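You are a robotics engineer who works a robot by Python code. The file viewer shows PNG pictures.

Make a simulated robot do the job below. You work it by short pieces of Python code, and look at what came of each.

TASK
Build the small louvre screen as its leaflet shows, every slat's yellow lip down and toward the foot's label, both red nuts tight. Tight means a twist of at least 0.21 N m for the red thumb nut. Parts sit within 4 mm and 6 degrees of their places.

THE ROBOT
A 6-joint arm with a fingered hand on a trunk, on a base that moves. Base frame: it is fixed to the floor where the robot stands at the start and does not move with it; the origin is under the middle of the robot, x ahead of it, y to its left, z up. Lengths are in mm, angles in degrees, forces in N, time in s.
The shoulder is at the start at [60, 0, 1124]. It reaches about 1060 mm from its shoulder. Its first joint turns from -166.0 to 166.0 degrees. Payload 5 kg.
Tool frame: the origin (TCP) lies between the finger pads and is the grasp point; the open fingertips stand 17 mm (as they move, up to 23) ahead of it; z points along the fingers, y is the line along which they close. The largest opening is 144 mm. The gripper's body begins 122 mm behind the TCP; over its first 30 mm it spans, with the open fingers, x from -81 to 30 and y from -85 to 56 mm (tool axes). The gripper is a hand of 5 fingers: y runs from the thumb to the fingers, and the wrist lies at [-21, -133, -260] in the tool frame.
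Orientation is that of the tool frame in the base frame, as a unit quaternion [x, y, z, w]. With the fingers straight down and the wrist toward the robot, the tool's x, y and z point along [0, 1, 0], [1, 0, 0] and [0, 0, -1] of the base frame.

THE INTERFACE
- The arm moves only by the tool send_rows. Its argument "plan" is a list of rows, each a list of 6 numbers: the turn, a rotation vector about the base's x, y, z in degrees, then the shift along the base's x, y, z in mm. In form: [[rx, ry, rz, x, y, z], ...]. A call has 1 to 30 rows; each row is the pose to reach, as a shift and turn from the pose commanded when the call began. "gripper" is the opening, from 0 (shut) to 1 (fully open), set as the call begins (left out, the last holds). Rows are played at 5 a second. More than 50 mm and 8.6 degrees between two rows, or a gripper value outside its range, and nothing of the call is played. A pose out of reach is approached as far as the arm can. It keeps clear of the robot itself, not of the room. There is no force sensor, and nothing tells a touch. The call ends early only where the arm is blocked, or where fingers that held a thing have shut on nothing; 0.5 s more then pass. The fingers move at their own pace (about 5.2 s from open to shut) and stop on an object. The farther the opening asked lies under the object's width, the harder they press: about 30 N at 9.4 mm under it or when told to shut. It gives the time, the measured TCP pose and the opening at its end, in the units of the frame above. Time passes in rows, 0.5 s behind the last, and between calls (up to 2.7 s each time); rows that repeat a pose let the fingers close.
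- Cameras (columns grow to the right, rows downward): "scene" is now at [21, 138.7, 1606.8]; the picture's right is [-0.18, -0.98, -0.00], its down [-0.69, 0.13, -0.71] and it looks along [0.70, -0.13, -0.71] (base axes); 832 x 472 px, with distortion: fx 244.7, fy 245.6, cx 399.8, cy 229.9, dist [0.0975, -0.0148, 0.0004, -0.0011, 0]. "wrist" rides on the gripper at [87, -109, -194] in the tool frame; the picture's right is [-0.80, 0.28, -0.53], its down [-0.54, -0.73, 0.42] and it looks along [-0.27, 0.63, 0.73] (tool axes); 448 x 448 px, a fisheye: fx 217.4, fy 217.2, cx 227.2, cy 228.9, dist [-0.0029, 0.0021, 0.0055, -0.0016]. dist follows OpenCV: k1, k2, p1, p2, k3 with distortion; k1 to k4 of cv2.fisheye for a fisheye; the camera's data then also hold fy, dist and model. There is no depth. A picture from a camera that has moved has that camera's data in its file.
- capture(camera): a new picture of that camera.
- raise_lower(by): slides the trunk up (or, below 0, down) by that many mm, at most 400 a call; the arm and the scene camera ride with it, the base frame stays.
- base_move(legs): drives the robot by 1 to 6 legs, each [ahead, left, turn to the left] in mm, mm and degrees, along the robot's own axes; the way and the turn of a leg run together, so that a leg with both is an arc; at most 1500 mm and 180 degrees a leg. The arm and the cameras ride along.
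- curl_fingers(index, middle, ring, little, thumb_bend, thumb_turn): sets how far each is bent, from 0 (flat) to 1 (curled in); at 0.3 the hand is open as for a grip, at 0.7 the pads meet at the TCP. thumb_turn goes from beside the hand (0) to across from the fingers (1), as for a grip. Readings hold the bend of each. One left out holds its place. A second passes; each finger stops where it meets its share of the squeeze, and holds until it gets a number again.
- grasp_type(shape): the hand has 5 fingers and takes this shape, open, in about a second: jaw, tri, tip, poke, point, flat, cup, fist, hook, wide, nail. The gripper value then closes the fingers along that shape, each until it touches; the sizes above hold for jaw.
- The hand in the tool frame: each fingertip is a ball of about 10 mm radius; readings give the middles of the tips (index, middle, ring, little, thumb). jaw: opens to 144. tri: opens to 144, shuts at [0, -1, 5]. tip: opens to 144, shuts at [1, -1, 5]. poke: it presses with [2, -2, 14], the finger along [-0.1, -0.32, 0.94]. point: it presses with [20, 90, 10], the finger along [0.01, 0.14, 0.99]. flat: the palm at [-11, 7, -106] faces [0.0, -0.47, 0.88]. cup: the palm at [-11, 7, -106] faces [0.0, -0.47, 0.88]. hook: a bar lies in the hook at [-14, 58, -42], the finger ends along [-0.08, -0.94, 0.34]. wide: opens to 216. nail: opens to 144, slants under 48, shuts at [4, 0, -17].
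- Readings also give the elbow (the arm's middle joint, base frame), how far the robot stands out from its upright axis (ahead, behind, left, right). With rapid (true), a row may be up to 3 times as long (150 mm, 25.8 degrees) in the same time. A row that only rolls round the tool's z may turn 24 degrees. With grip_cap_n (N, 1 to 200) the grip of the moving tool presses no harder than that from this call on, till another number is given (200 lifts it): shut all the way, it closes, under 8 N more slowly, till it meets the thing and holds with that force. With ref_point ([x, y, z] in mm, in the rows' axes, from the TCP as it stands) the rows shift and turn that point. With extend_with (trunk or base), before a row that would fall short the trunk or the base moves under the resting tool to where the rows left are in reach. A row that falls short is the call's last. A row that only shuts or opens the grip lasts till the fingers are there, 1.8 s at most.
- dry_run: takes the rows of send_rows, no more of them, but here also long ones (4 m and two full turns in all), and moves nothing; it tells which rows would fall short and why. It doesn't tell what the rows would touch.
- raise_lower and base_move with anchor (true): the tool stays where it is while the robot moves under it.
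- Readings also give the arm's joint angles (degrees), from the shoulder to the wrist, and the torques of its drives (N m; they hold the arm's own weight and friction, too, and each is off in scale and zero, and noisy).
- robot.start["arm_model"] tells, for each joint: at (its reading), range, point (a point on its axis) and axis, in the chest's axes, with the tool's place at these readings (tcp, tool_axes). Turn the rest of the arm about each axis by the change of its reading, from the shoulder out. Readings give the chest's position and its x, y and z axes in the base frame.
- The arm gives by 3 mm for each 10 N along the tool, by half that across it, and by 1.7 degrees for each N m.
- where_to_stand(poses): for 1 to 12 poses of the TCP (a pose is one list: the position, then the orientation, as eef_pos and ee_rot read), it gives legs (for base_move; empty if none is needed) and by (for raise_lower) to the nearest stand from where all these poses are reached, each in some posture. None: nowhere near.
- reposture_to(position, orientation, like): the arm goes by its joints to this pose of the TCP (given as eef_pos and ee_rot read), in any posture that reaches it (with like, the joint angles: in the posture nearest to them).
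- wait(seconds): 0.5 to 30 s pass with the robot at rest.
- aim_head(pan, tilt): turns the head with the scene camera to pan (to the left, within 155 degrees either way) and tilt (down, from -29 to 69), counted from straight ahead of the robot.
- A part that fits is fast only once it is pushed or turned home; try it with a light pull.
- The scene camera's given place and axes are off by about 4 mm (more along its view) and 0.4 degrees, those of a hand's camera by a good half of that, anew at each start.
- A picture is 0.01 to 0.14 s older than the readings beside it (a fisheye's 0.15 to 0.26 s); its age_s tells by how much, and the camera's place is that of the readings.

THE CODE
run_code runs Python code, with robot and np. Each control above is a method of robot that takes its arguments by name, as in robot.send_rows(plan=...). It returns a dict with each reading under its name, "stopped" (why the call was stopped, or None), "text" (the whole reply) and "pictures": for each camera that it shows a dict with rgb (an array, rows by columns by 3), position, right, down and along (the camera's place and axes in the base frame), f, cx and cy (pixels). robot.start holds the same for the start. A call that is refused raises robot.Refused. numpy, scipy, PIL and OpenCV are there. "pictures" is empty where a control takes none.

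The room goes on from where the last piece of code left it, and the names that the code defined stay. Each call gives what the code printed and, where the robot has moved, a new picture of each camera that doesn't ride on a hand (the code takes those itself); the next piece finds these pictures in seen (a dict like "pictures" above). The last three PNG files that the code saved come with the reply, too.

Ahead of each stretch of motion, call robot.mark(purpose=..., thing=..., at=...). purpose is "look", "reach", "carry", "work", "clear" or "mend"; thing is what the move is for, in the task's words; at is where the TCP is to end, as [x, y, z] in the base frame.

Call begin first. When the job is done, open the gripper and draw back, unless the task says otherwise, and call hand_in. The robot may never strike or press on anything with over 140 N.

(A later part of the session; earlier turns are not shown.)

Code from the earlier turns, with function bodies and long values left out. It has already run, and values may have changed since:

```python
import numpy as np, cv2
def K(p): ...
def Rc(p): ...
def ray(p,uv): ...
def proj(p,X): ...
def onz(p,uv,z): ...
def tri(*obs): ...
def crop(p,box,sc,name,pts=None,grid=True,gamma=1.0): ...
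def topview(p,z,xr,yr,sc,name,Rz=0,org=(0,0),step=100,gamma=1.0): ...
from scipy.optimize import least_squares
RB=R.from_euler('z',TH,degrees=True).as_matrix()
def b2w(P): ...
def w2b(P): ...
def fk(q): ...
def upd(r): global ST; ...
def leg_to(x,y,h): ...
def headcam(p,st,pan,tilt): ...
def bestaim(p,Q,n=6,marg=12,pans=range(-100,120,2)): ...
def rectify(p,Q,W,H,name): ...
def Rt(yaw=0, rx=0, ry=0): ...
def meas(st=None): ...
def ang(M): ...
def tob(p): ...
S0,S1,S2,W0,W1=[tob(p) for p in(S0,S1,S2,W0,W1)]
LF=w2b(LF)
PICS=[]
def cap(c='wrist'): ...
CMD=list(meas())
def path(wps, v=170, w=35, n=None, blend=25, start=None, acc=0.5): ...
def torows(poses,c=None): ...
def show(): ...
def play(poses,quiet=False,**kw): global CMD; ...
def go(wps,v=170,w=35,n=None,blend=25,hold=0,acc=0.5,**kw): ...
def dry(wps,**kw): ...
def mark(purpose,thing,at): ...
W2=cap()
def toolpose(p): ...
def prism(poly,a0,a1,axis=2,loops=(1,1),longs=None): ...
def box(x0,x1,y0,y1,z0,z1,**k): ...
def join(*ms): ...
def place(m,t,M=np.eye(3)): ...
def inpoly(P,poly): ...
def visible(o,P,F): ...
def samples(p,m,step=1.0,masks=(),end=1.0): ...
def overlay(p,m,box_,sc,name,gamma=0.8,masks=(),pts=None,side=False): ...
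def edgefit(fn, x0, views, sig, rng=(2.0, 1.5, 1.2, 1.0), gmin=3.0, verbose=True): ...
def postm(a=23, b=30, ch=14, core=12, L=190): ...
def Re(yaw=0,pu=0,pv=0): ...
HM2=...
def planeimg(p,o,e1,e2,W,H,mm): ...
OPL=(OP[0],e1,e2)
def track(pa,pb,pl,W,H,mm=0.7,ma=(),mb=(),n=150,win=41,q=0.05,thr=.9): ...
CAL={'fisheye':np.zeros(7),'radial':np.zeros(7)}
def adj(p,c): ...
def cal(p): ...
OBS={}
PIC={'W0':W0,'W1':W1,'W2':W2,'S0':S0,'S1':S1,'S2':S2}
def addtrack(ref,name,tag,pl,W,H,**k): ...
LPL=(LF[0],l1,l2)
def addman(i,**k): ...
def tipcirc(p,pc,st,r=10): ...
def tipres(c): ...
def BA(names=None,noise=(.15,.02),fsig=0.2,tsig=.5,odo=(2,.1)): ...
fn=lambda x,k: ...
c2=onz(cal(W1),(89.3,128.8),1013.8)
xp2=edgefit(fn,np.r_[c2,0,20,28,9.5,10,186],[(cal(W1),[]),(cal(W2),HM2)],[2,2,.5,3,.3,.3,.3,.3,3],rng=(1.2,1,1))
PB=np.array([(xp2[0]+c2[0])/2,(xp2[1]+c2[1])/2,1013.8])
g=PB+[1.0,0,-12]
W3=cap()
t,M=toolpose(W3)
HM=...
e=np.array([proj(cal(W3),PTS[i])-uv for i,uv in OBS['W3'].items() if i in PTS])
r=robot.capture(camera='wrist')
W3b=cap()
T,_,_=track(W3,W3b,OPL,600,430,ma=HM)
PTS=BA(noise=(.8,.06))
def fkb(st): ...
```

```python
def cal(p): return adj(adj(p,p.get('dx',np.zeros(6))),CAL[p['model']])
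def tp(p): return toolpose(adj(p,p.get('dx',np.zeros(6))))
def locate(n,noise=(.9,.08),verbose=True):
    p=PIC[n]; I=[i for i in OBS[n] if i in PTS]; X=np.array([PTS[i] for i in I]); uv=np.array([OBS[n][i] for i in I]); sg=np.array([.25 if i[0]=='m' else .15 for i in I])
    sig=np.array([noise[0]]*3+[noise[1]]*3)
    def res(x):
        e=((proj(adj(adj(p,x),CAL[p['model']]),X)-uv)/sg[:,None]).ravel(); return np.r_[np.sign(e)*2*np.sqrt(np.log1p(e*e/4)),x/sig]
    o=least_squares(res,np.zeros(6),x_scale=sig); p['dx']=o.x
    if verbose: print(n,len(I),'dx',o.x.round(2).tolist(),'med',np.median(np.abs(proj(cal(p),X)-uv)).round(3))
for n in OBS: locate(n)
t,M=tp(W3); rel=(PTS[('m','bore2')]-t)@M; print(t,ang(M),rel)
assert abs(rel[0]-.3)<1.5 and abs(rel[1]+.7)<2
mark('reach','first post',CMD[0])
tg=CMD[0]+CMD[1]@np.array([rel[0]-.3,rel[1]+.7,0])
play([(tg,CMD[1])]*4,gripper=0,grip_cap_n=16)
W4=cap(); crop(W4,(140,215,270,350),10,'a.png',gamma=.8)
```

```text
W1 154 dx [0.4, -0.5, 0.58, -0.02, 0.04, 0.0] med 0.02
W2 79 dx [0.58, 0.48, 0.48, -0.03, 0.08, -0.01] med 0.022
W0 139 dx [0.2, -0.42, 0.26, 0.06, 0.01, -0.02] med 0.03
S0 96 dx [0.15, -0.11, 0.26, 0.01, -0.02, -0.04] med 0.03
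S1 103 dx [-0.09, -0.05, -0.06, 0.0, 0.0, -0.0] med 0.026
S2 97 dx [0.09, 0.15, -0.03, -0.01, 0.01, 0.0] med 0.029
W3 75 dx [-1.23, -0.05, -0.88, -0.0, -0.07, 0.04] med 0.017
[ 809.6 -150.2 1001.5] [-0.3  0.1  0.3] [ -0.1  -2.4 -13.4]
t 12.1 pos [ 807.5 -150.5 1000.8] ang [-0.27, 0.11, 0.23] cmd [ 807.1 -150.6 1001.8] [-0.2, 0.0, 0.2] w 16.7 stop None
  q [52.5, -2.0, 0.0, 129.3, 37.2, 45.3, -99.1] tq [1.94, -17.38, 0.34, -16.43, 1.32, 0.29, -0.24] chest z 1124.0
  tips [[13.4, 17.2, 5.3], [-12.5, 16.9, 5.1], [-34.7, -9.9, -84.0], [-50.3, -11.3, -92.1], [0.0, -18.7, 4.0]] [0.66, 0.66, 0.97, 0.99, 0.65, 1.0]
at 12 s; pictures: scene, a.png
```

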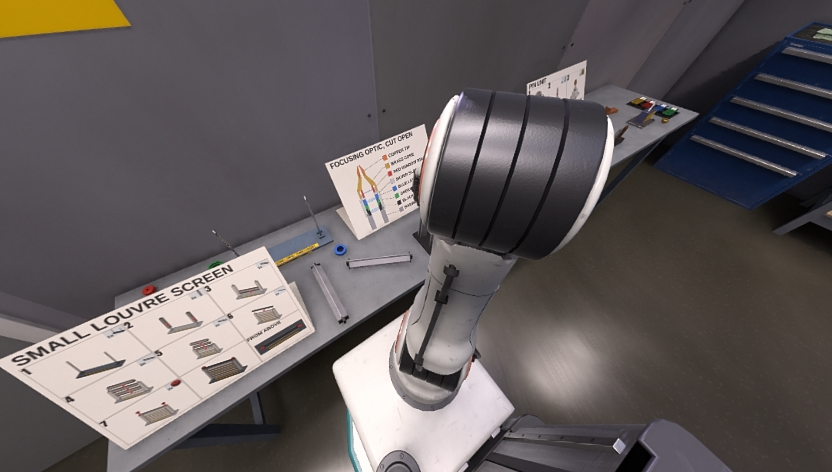

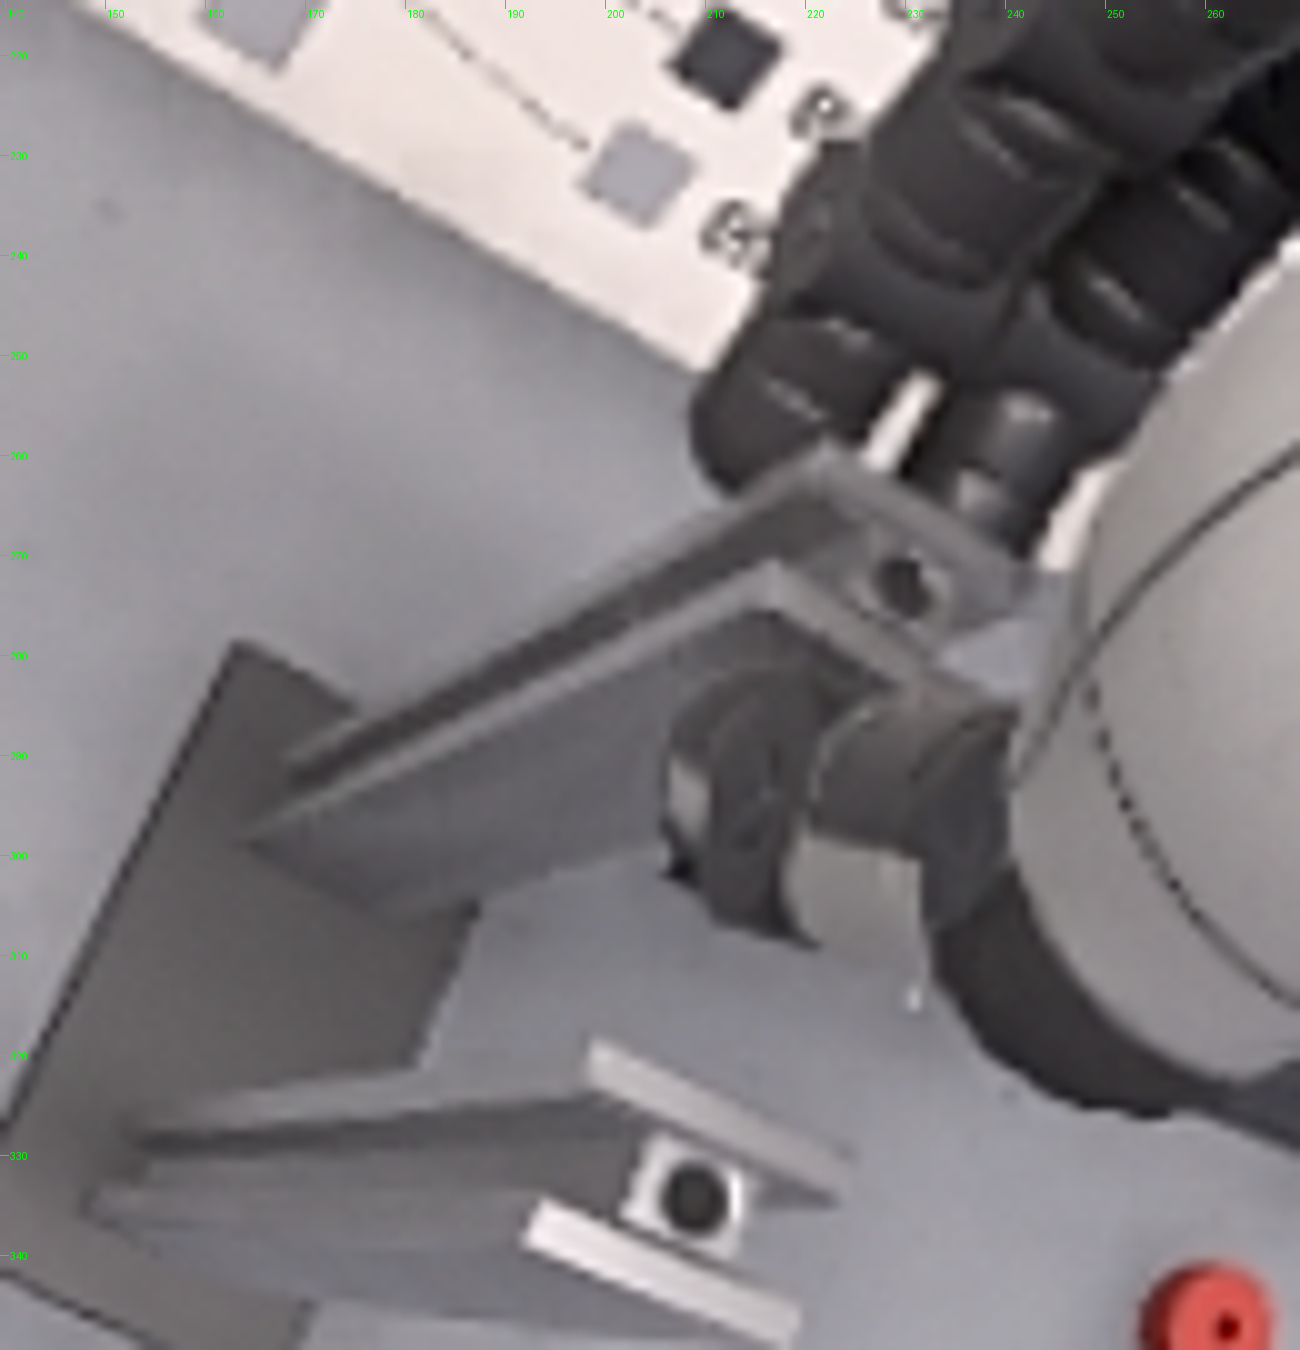

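```python
mark('carry','first post',[1016,427,1012])
go([(CMD[0]+[0,0,130],None)],v=90)
W5=cap(); crop(W5,(0,0,448,448),3,'a.png'); crop(W5,(120,235,270,350),11,'b.png',gamma=.8)
```

```text
t 14.5 pos [ 807.  -150.  1130.7] ang [-0.27, 0.11, 0.23] cmd [ 807.1 -150.6 1131.8] [-0.2, 0.0, 0.2] w 15.9 stop None
  q [52.6, -10.4, 0.0, 118.2, 19.2, 62.7, -86.0] tq [1.64, -16.2, 0.12, -19.4, 1.84, -0.08, -0.28] chest z 1124.0
  tips [[11.9, 18.1, 4.9], [-12.4, 16.8, 5.5], [-34.6, -6.6, -92.7], [-53.1, -7.4, -99.8], [0.0, -18.7, 4.0]] [0.66, 0.66, 1.0, 1.0, 0.65, 1.0]
at 15 s; pictures: scene, a.png, b.png
```

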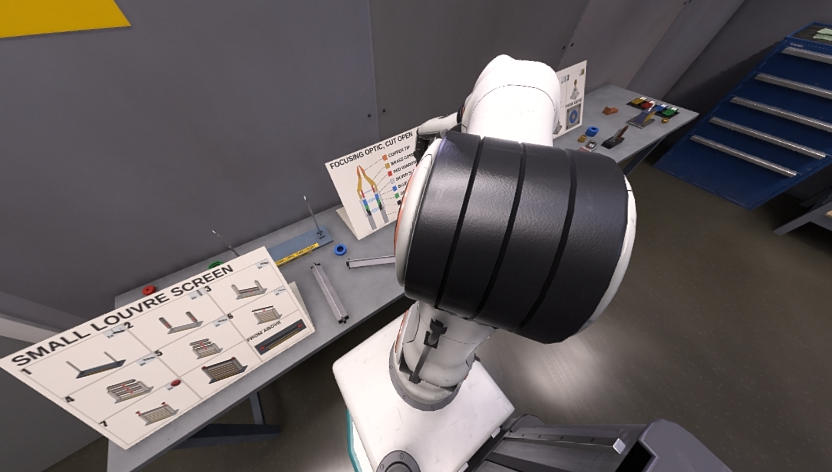

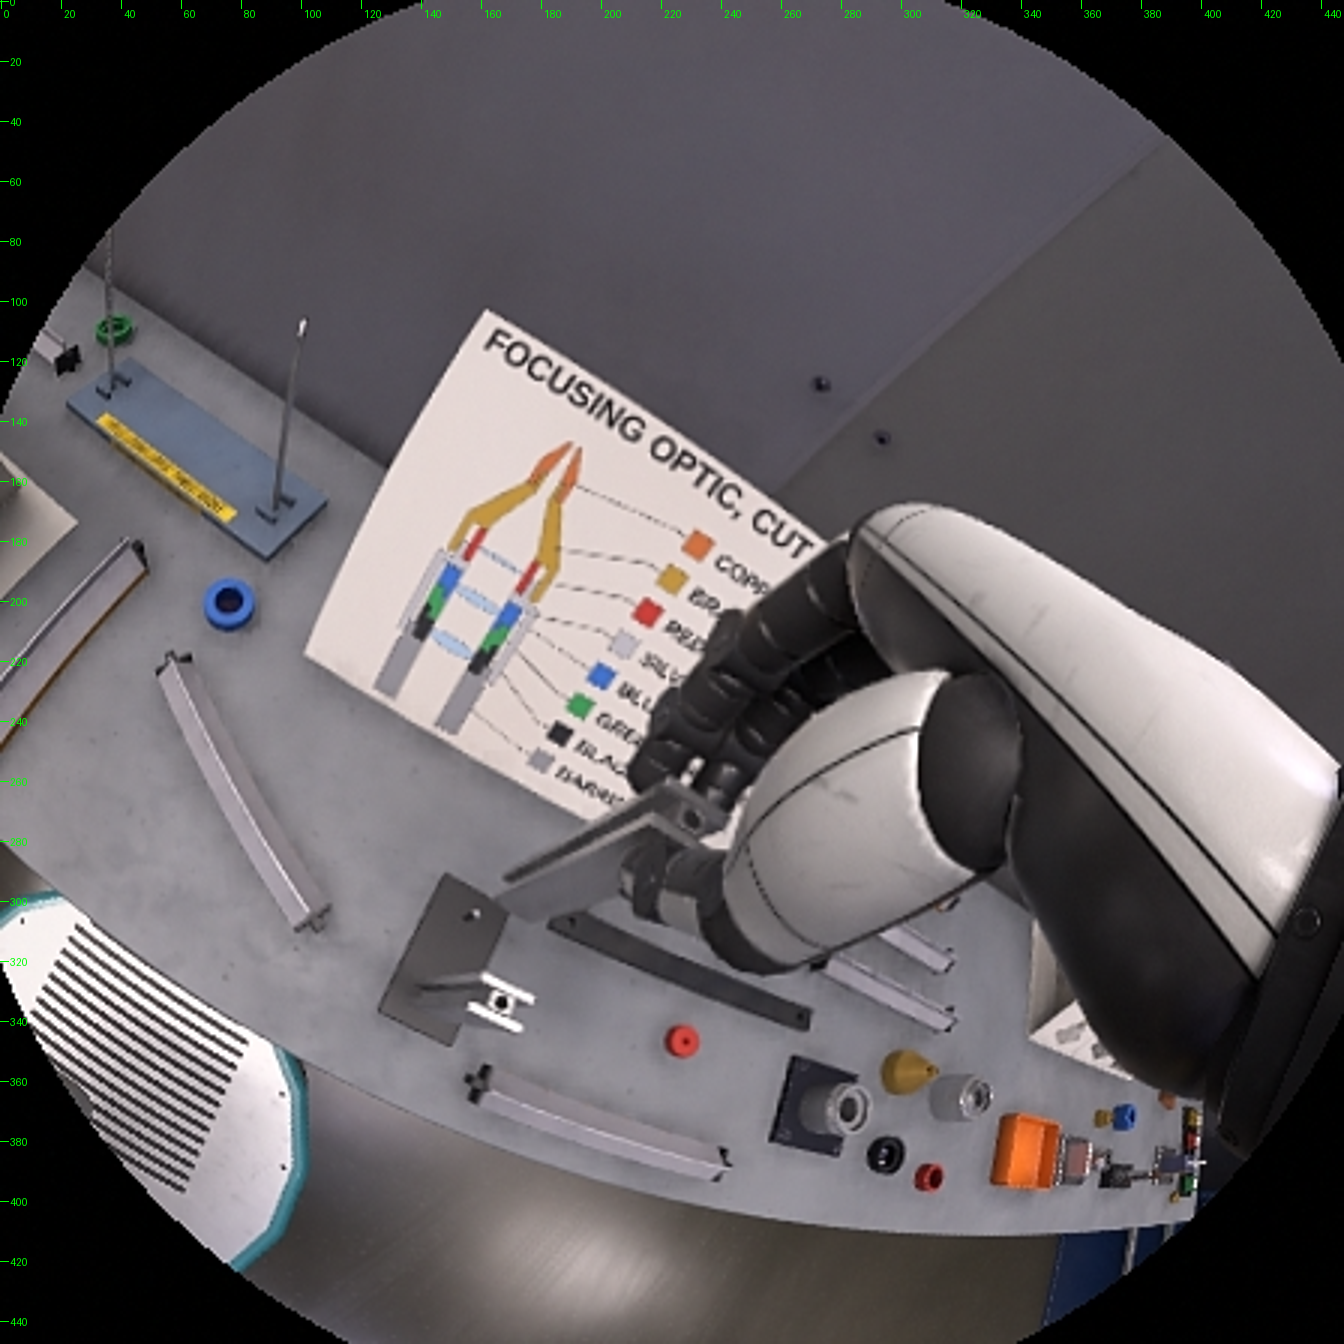

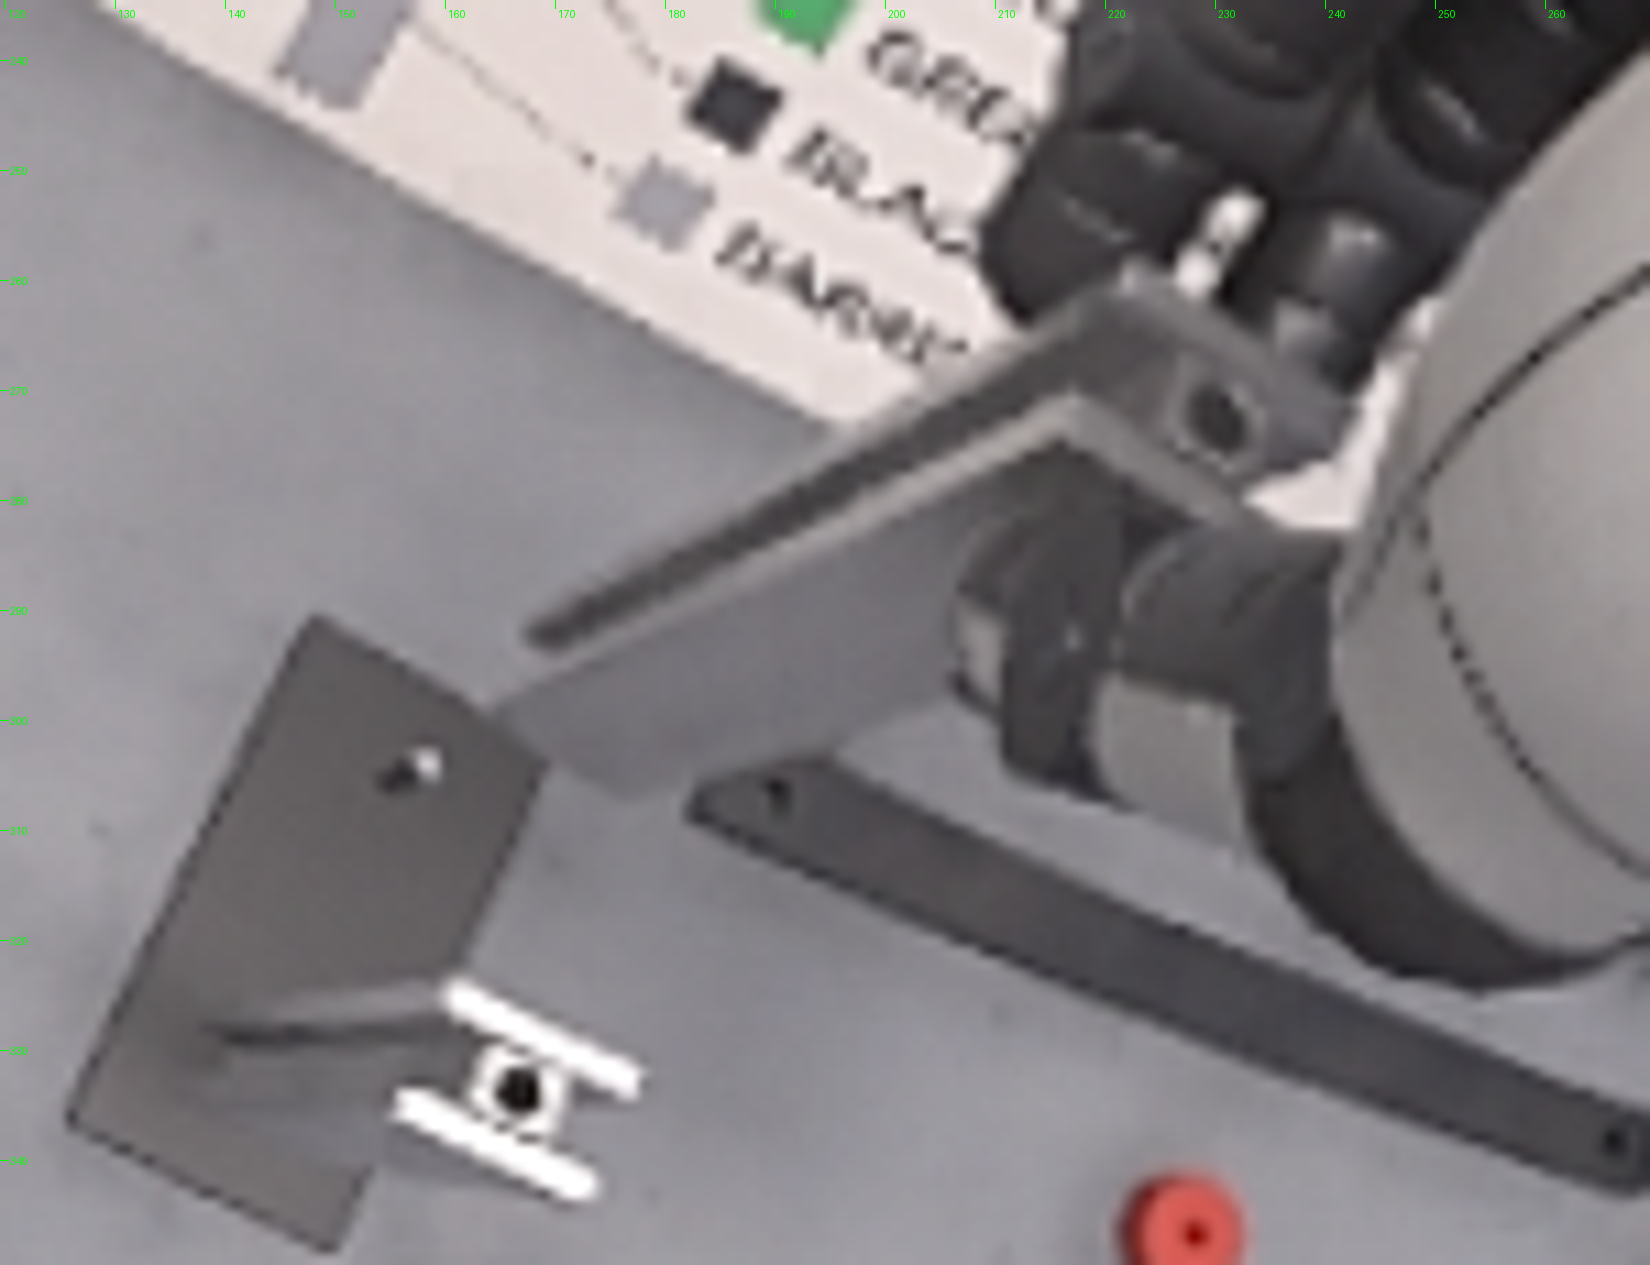

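```python
go([([965,315,1255],None)],v=170)
W6=cap(); S3=cap('scene'); crop(W6,(0,0,448,448),3,'a.png'); crop(W6,(60,170,270,350),8,'b.png',gamma=.8)
```

```text
t 19.2 pos [ 965.8  315.8 1254.8] ang [-0.27, 0.11, 0.23] cmd [ 965.  315. 1255.] [-0.2, 0.0, 0.2] w 17.2 stop None
  q [-22.8, -4.4, 0.0, 94.8, -34.4, 65.7, 10.7] tq [2.09, -20.14, 0.02, -20.36, -1.12, -2.3, -0.22] chest z 1125.2
  tips [[11.6, 17.1, 5.2], [-12.5, 16.3, 5.1], [-34.6, -6.6, -92.7], [-53.1, -7.4, -99.8], [0.0, -18.7, 4.0]] [0.66, 0.67, 1.0, 1.0, 0.65, 1.0]
at 19 s; pictures: scene, a.png, b.png
```

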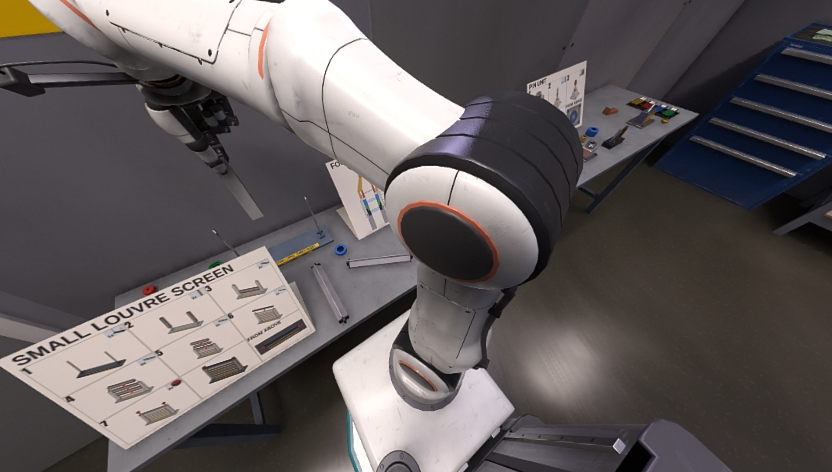

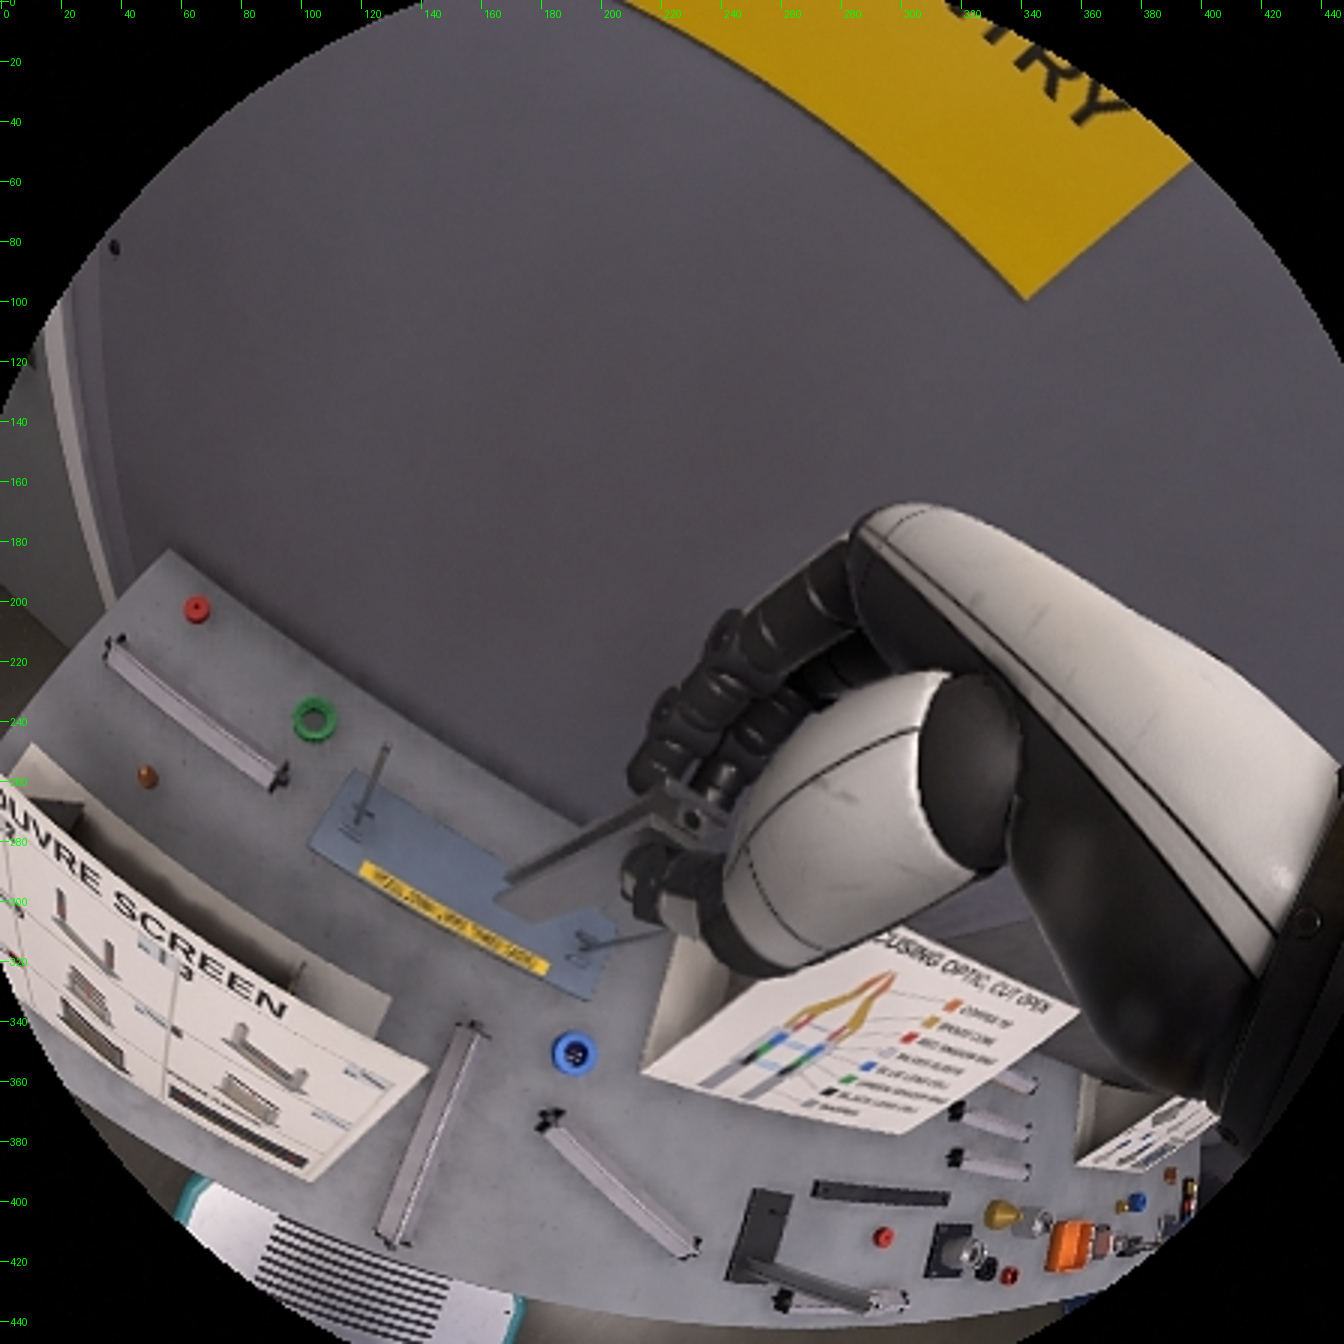

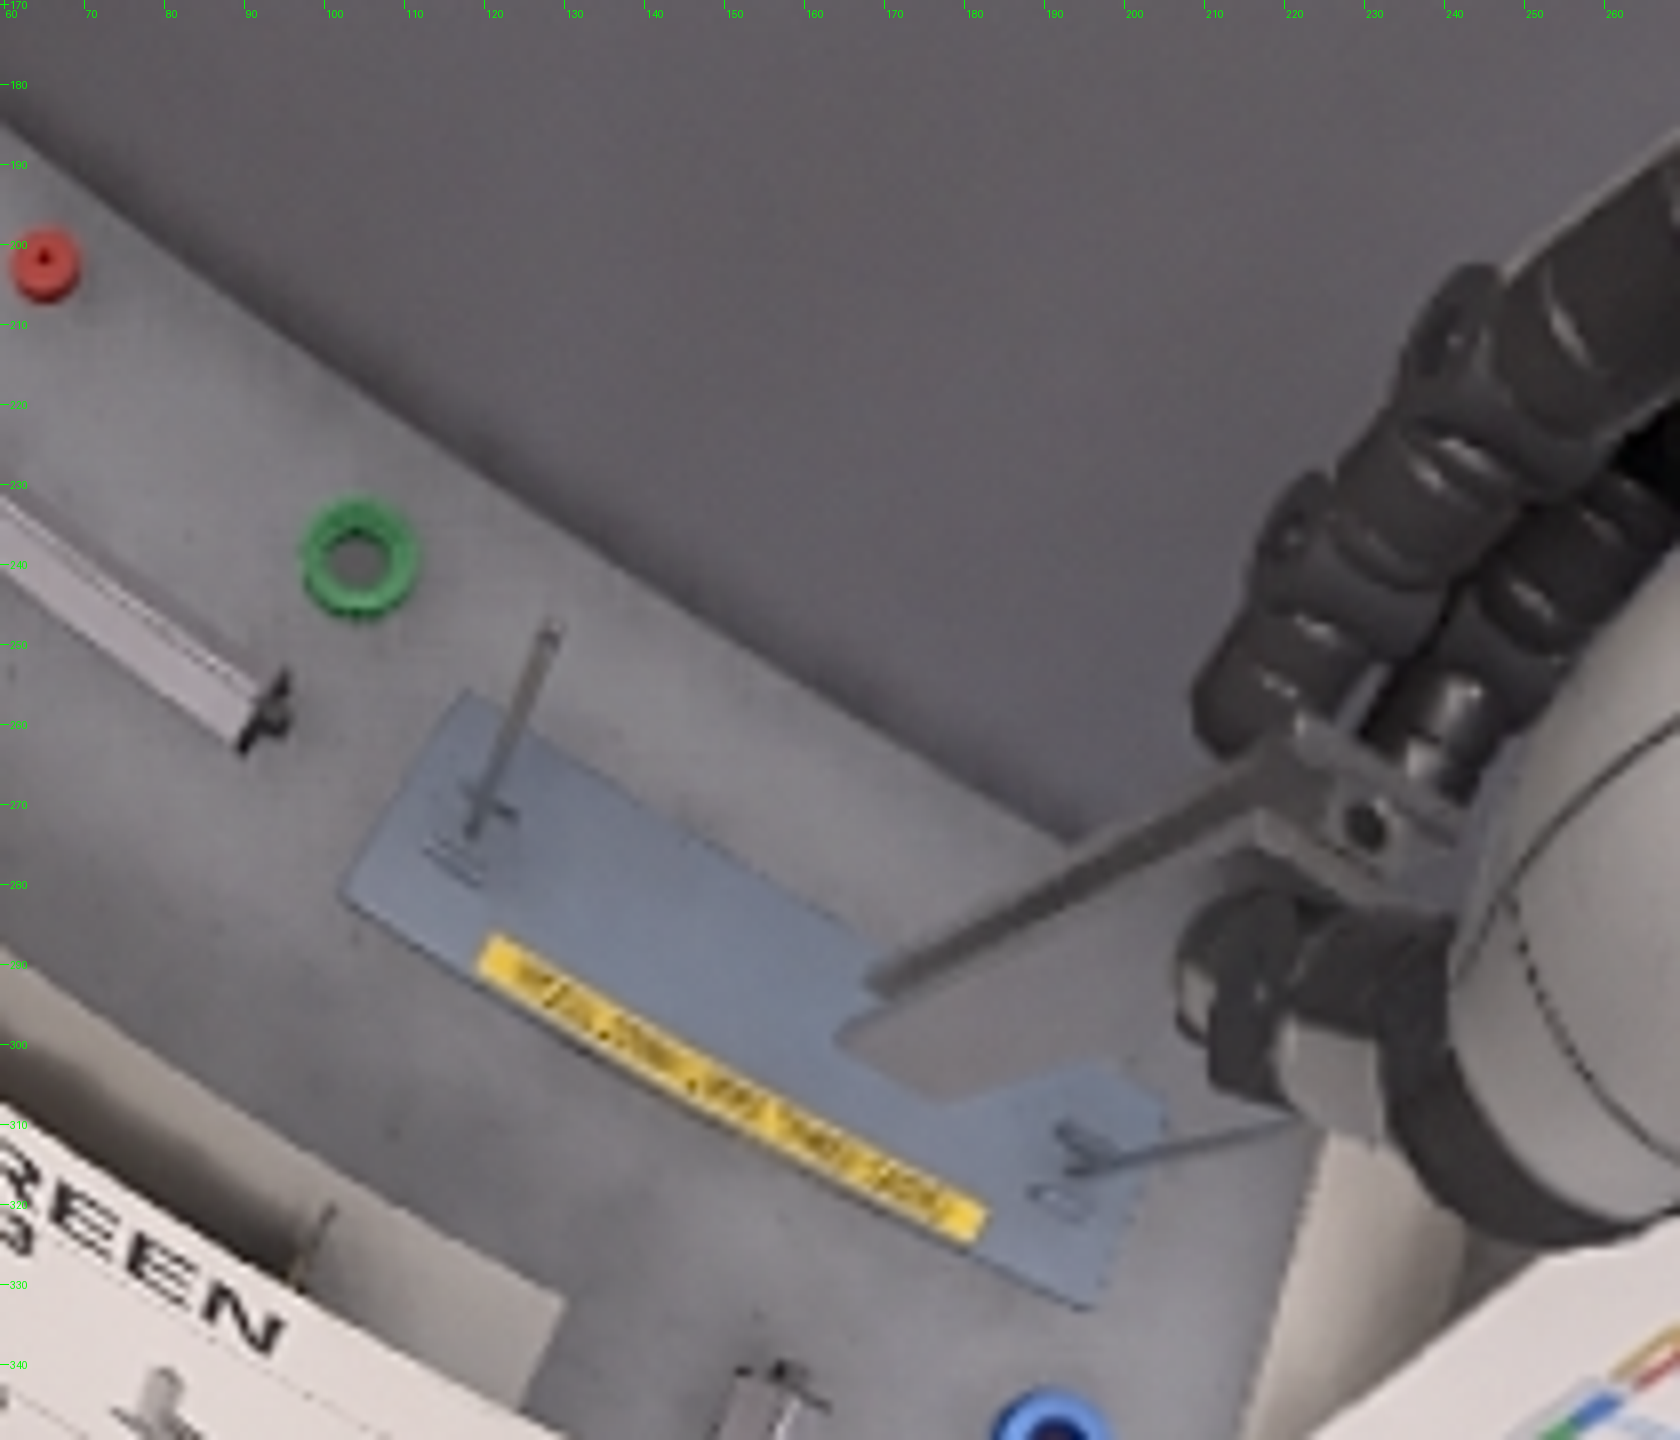

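```python
HMP=[[(206,254),(216,228),(250,190),(290,165),(448,240),(448,400),(330,340),(255,329),(225,315),(210,310),(204,302),(176,311),(160,300),(165,289),(208,264)]]
PIC.update(W4=W4,W5=W5,W6=W6,S3=S3)
# refit the optic leaflet's plane
def fitplane(tag,pl):
    X=np.array([v for i,v in PTS.items() if i[0]==tag]); c=np.median(X,0); n=np.linalg.svd(X-X.mean(0))[2][2]; c=X.mean(0)
    pr=lambda v:v-n*(v@n); e1=pr(pl[1]); e1/=np.linalg.norm(e1); e2=pr(pl[2]); e2-=e1*(e1@e2); e2/=np.linalg.norm(e2)
    return (c+pr(pl[0]-c),e1,e2)
PLN={'o':fitplane('o',OPL),'oo':fitplane('o',OPL),'l':fitplane('l',LPL)}
def gray(p):
    if 'g' not in p: p['g']=cv2.cvtColor(p['rgb'],cv2.COLOR_RGB2GRAY).astype(np.float32)
    return p['g']
def matchpt(pa,pb,X,e1,e2,half,masks=(),thr=.88,S=5,col=False,n=12):
    # patch around X on its plane, from picture pa into pb; returns pixel in pb
    ca,cb=cal(pa),cal(pb); mm=half/n; Sn=int(np.ceil(S/mm))
    def patch(p,c,k):
        a,b=np.meshgrid(np.arange(-k,k+1)*mm,np.arange(-k,k+1)*mm); uv=proj(c,X+a[...,None]*e1+b[...,None]*e2).astype(np.float32)
        H,W=p['rgb'].shape[:2]; q=uv[::4,::4].reshape(-1,2)
        if (X-c['position'])@c['along']<0 or q.min()<2 or q[:,0].max()>W-3 or q[:,1].max()>H-3: return None,None
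        if c['model']=='fisheye' and np.hypot(q[:,0]-c['cx'],q[:,1]-c['cy']).max()>240: return None,None
        if p is pb and any(inpoly(q,np.array(m,float)).any() for m in masks): return None,None
        J=np.array([uv[k,k+1]-uv[k,k],uv[k+1,k]-uv[k,k]])
        return cv2.remap(p['rgb'].astype(np.float32) if col else gray(p),uv[...,0],uv[...,1],cv2.INTER_CUBIC),1/np.linalg.norm(J,axis=1)
    A,ra=patch(pa,ca,n); B,rb=patch(pb,cb,n+Sn)
    if A is None or B is None: return None
    m=np.maximum(ra,rb)
    bl=lambda I,r:cv2.GaussianBlur(I,(0,0),sigmaX=float(np.sqrt(.36*(m[0]**2-r[0]**2)+.4)),sigmaY=float(np.sqrt(.36*(m[1]**2-r[1]**2)+.4)))
    cc=cv2.matchTemplate(bl(B,rb),bl(A,ra),cv2.TM_CCOEFF_NORMED); j,i=np.unravel_index(cc.argmax(),cc.shape)
    if cc.max()<thr or min(i,j)==0 or max(i,j)==2*Sn: return None
    g=np.array([cc[j,i+1]-cc[j,i-1],cc[j+1,i]-cc[j-1,i]])/2; hxy=(cc[j+1,i+1]+cc[j-1,i-1]-cc[j+1,i-1]-cc[j-1,i+1])/4
    Hh=np.array([[cc[j,i+1]+cc[j,i-1]-2*cc[j,i],hxy],[hxy,cc[j+1,i]+cc[j-1,i]-2*cc[j,i]]]); ev=np.linalg.eigvalsh(-Hh)
    if ev[0]<.06*ev[1]: return None
    d=-np.linalg.solve(Hh,g)
    if np.abs(d).max()>1: return None
    return proj(cb,X+(i-Sn+d[0])*mm*e1+(j-Sn+d[1])*mm*e2)
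REF={}
for i in PTS:
    if i[0] in('o','oo'): REF[i]=('W1',PLN['o'][1],PLN['o'][2],15 if i[0]=='o' else 21,False)
    if i[0]=='l': REF[i]=('S1',PLN['l'][1],PLN['l'][2],24,False)
def observe(n,masks=(),tags=None):
    c={}
    for i,(rn,e1,e2,half,col) in REF.items():
        if rn==n or i not in PTS or (tags and i[0] not in tags): continue
        ca=cal(PIC[rn]); d=ray(ca,OBS[rn][i]); nn=np.cross(e1,e2); X=ca['position']+d*((PTS[i]-ca['position'])@nn)/(d@nn)
        uv=matchpt(PIC[rn],PIC[n],X,e1,e2,half,masks,col=col)
        if uv is not None: OBS.setdefault(n,{})[i]=uv; c[i[0]]=c.get(i[0],0)+1
    return c
for n in('W4','W5','W6'): print(observe(n,HMP)); locate(n)
print(observe('S3')); locate('S3')
cW6=cal(W6)
for n,o in [('foot fr',((W6,(196,333)),(W3,(90.8,152.3)))),('foot fl',((W6,(102.3,280.8)),(W2,(40.3,103.3)))),('rodL base',((W6,(118.3,274)),(W3,(34.2,94)))),('rodR base',((W6,(193.2,316.3)),(W3,(95,135)))),
   ('rodL top',((W6,(128.3,247.7)),(S1,(317.3,226.3)),(W0,(143.5,15.8)))),('rodR top',((W3,(115,49.6)),(W2,(134.8,70)),(S1,(391.5,217)))),('green',((W6,(104.5,238.8)),(W2,(56.3,82.3))))]:
    print(n,tri(*[(cal(p),uv) for p,uv in o]))
_=rectify(cW6,LF,1680,1200,'a.png')
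topview(cW6,835,(930,1170),(100,800),2.5,'b.png',step=50,gamma=.8)
```

```text
{'o': 35, 'oo': 22}
W4 57 dx [0.69, -0.31, 1.37, 0.0, 0.04, -0.01] med 0.031
{'o': 45, 'oo': 23}
W5 68 dx [-0.93, 1.33, 0.5, -0.01, -0.03, -0.05] med 0.044
{'o': 54, 'oo': 37, 'l': 20}
W6 111 dx [-0.36, 0.63, 2.71, -0.01, -0.03, 0.03] med 0.076
{'o': 15, 'oo': 10, 'l': 38}
S3 63 dx [-0.13, 0.01, -0.05, -0.01, 0.01, -0.01] med 0.038
foot fr (array([974. , 149.2, 833.5]), [array([-0.1,  0. ]), array([ 0.1, -0. ])])
foot fl (array([978.5, 456.8, 833.3]), [array([-0.1,  0. ]), array([ 0.1, -0. ])])
rodL base (array([1018.7,  427.4,  839.6]), [array([-0.,  0.]), array([ 0.1, -0. ])])
rodR base (array([1017.5,  177.7,  837.4]), [array([-0.,  0.]), array([ 0., -0.])])
rodL top (array([1019. ,  426.7, 1042.8]), [array([0. , 1.2]), array([-0.7, -0.6]), array([0.1, 0.3])])
rodR top (array([1017. ,  178.2, 1043.9]), [array([-0.1,  0.1]), array([-0.1,  0.1]), array([ 0. , -0.2])])
green (array([1085.3,  516.4,  837.2]), [array([-0.1,  0. ]), array([ 0.1, -0. ])])
at 19 s; pictures: a.png, b.png
```

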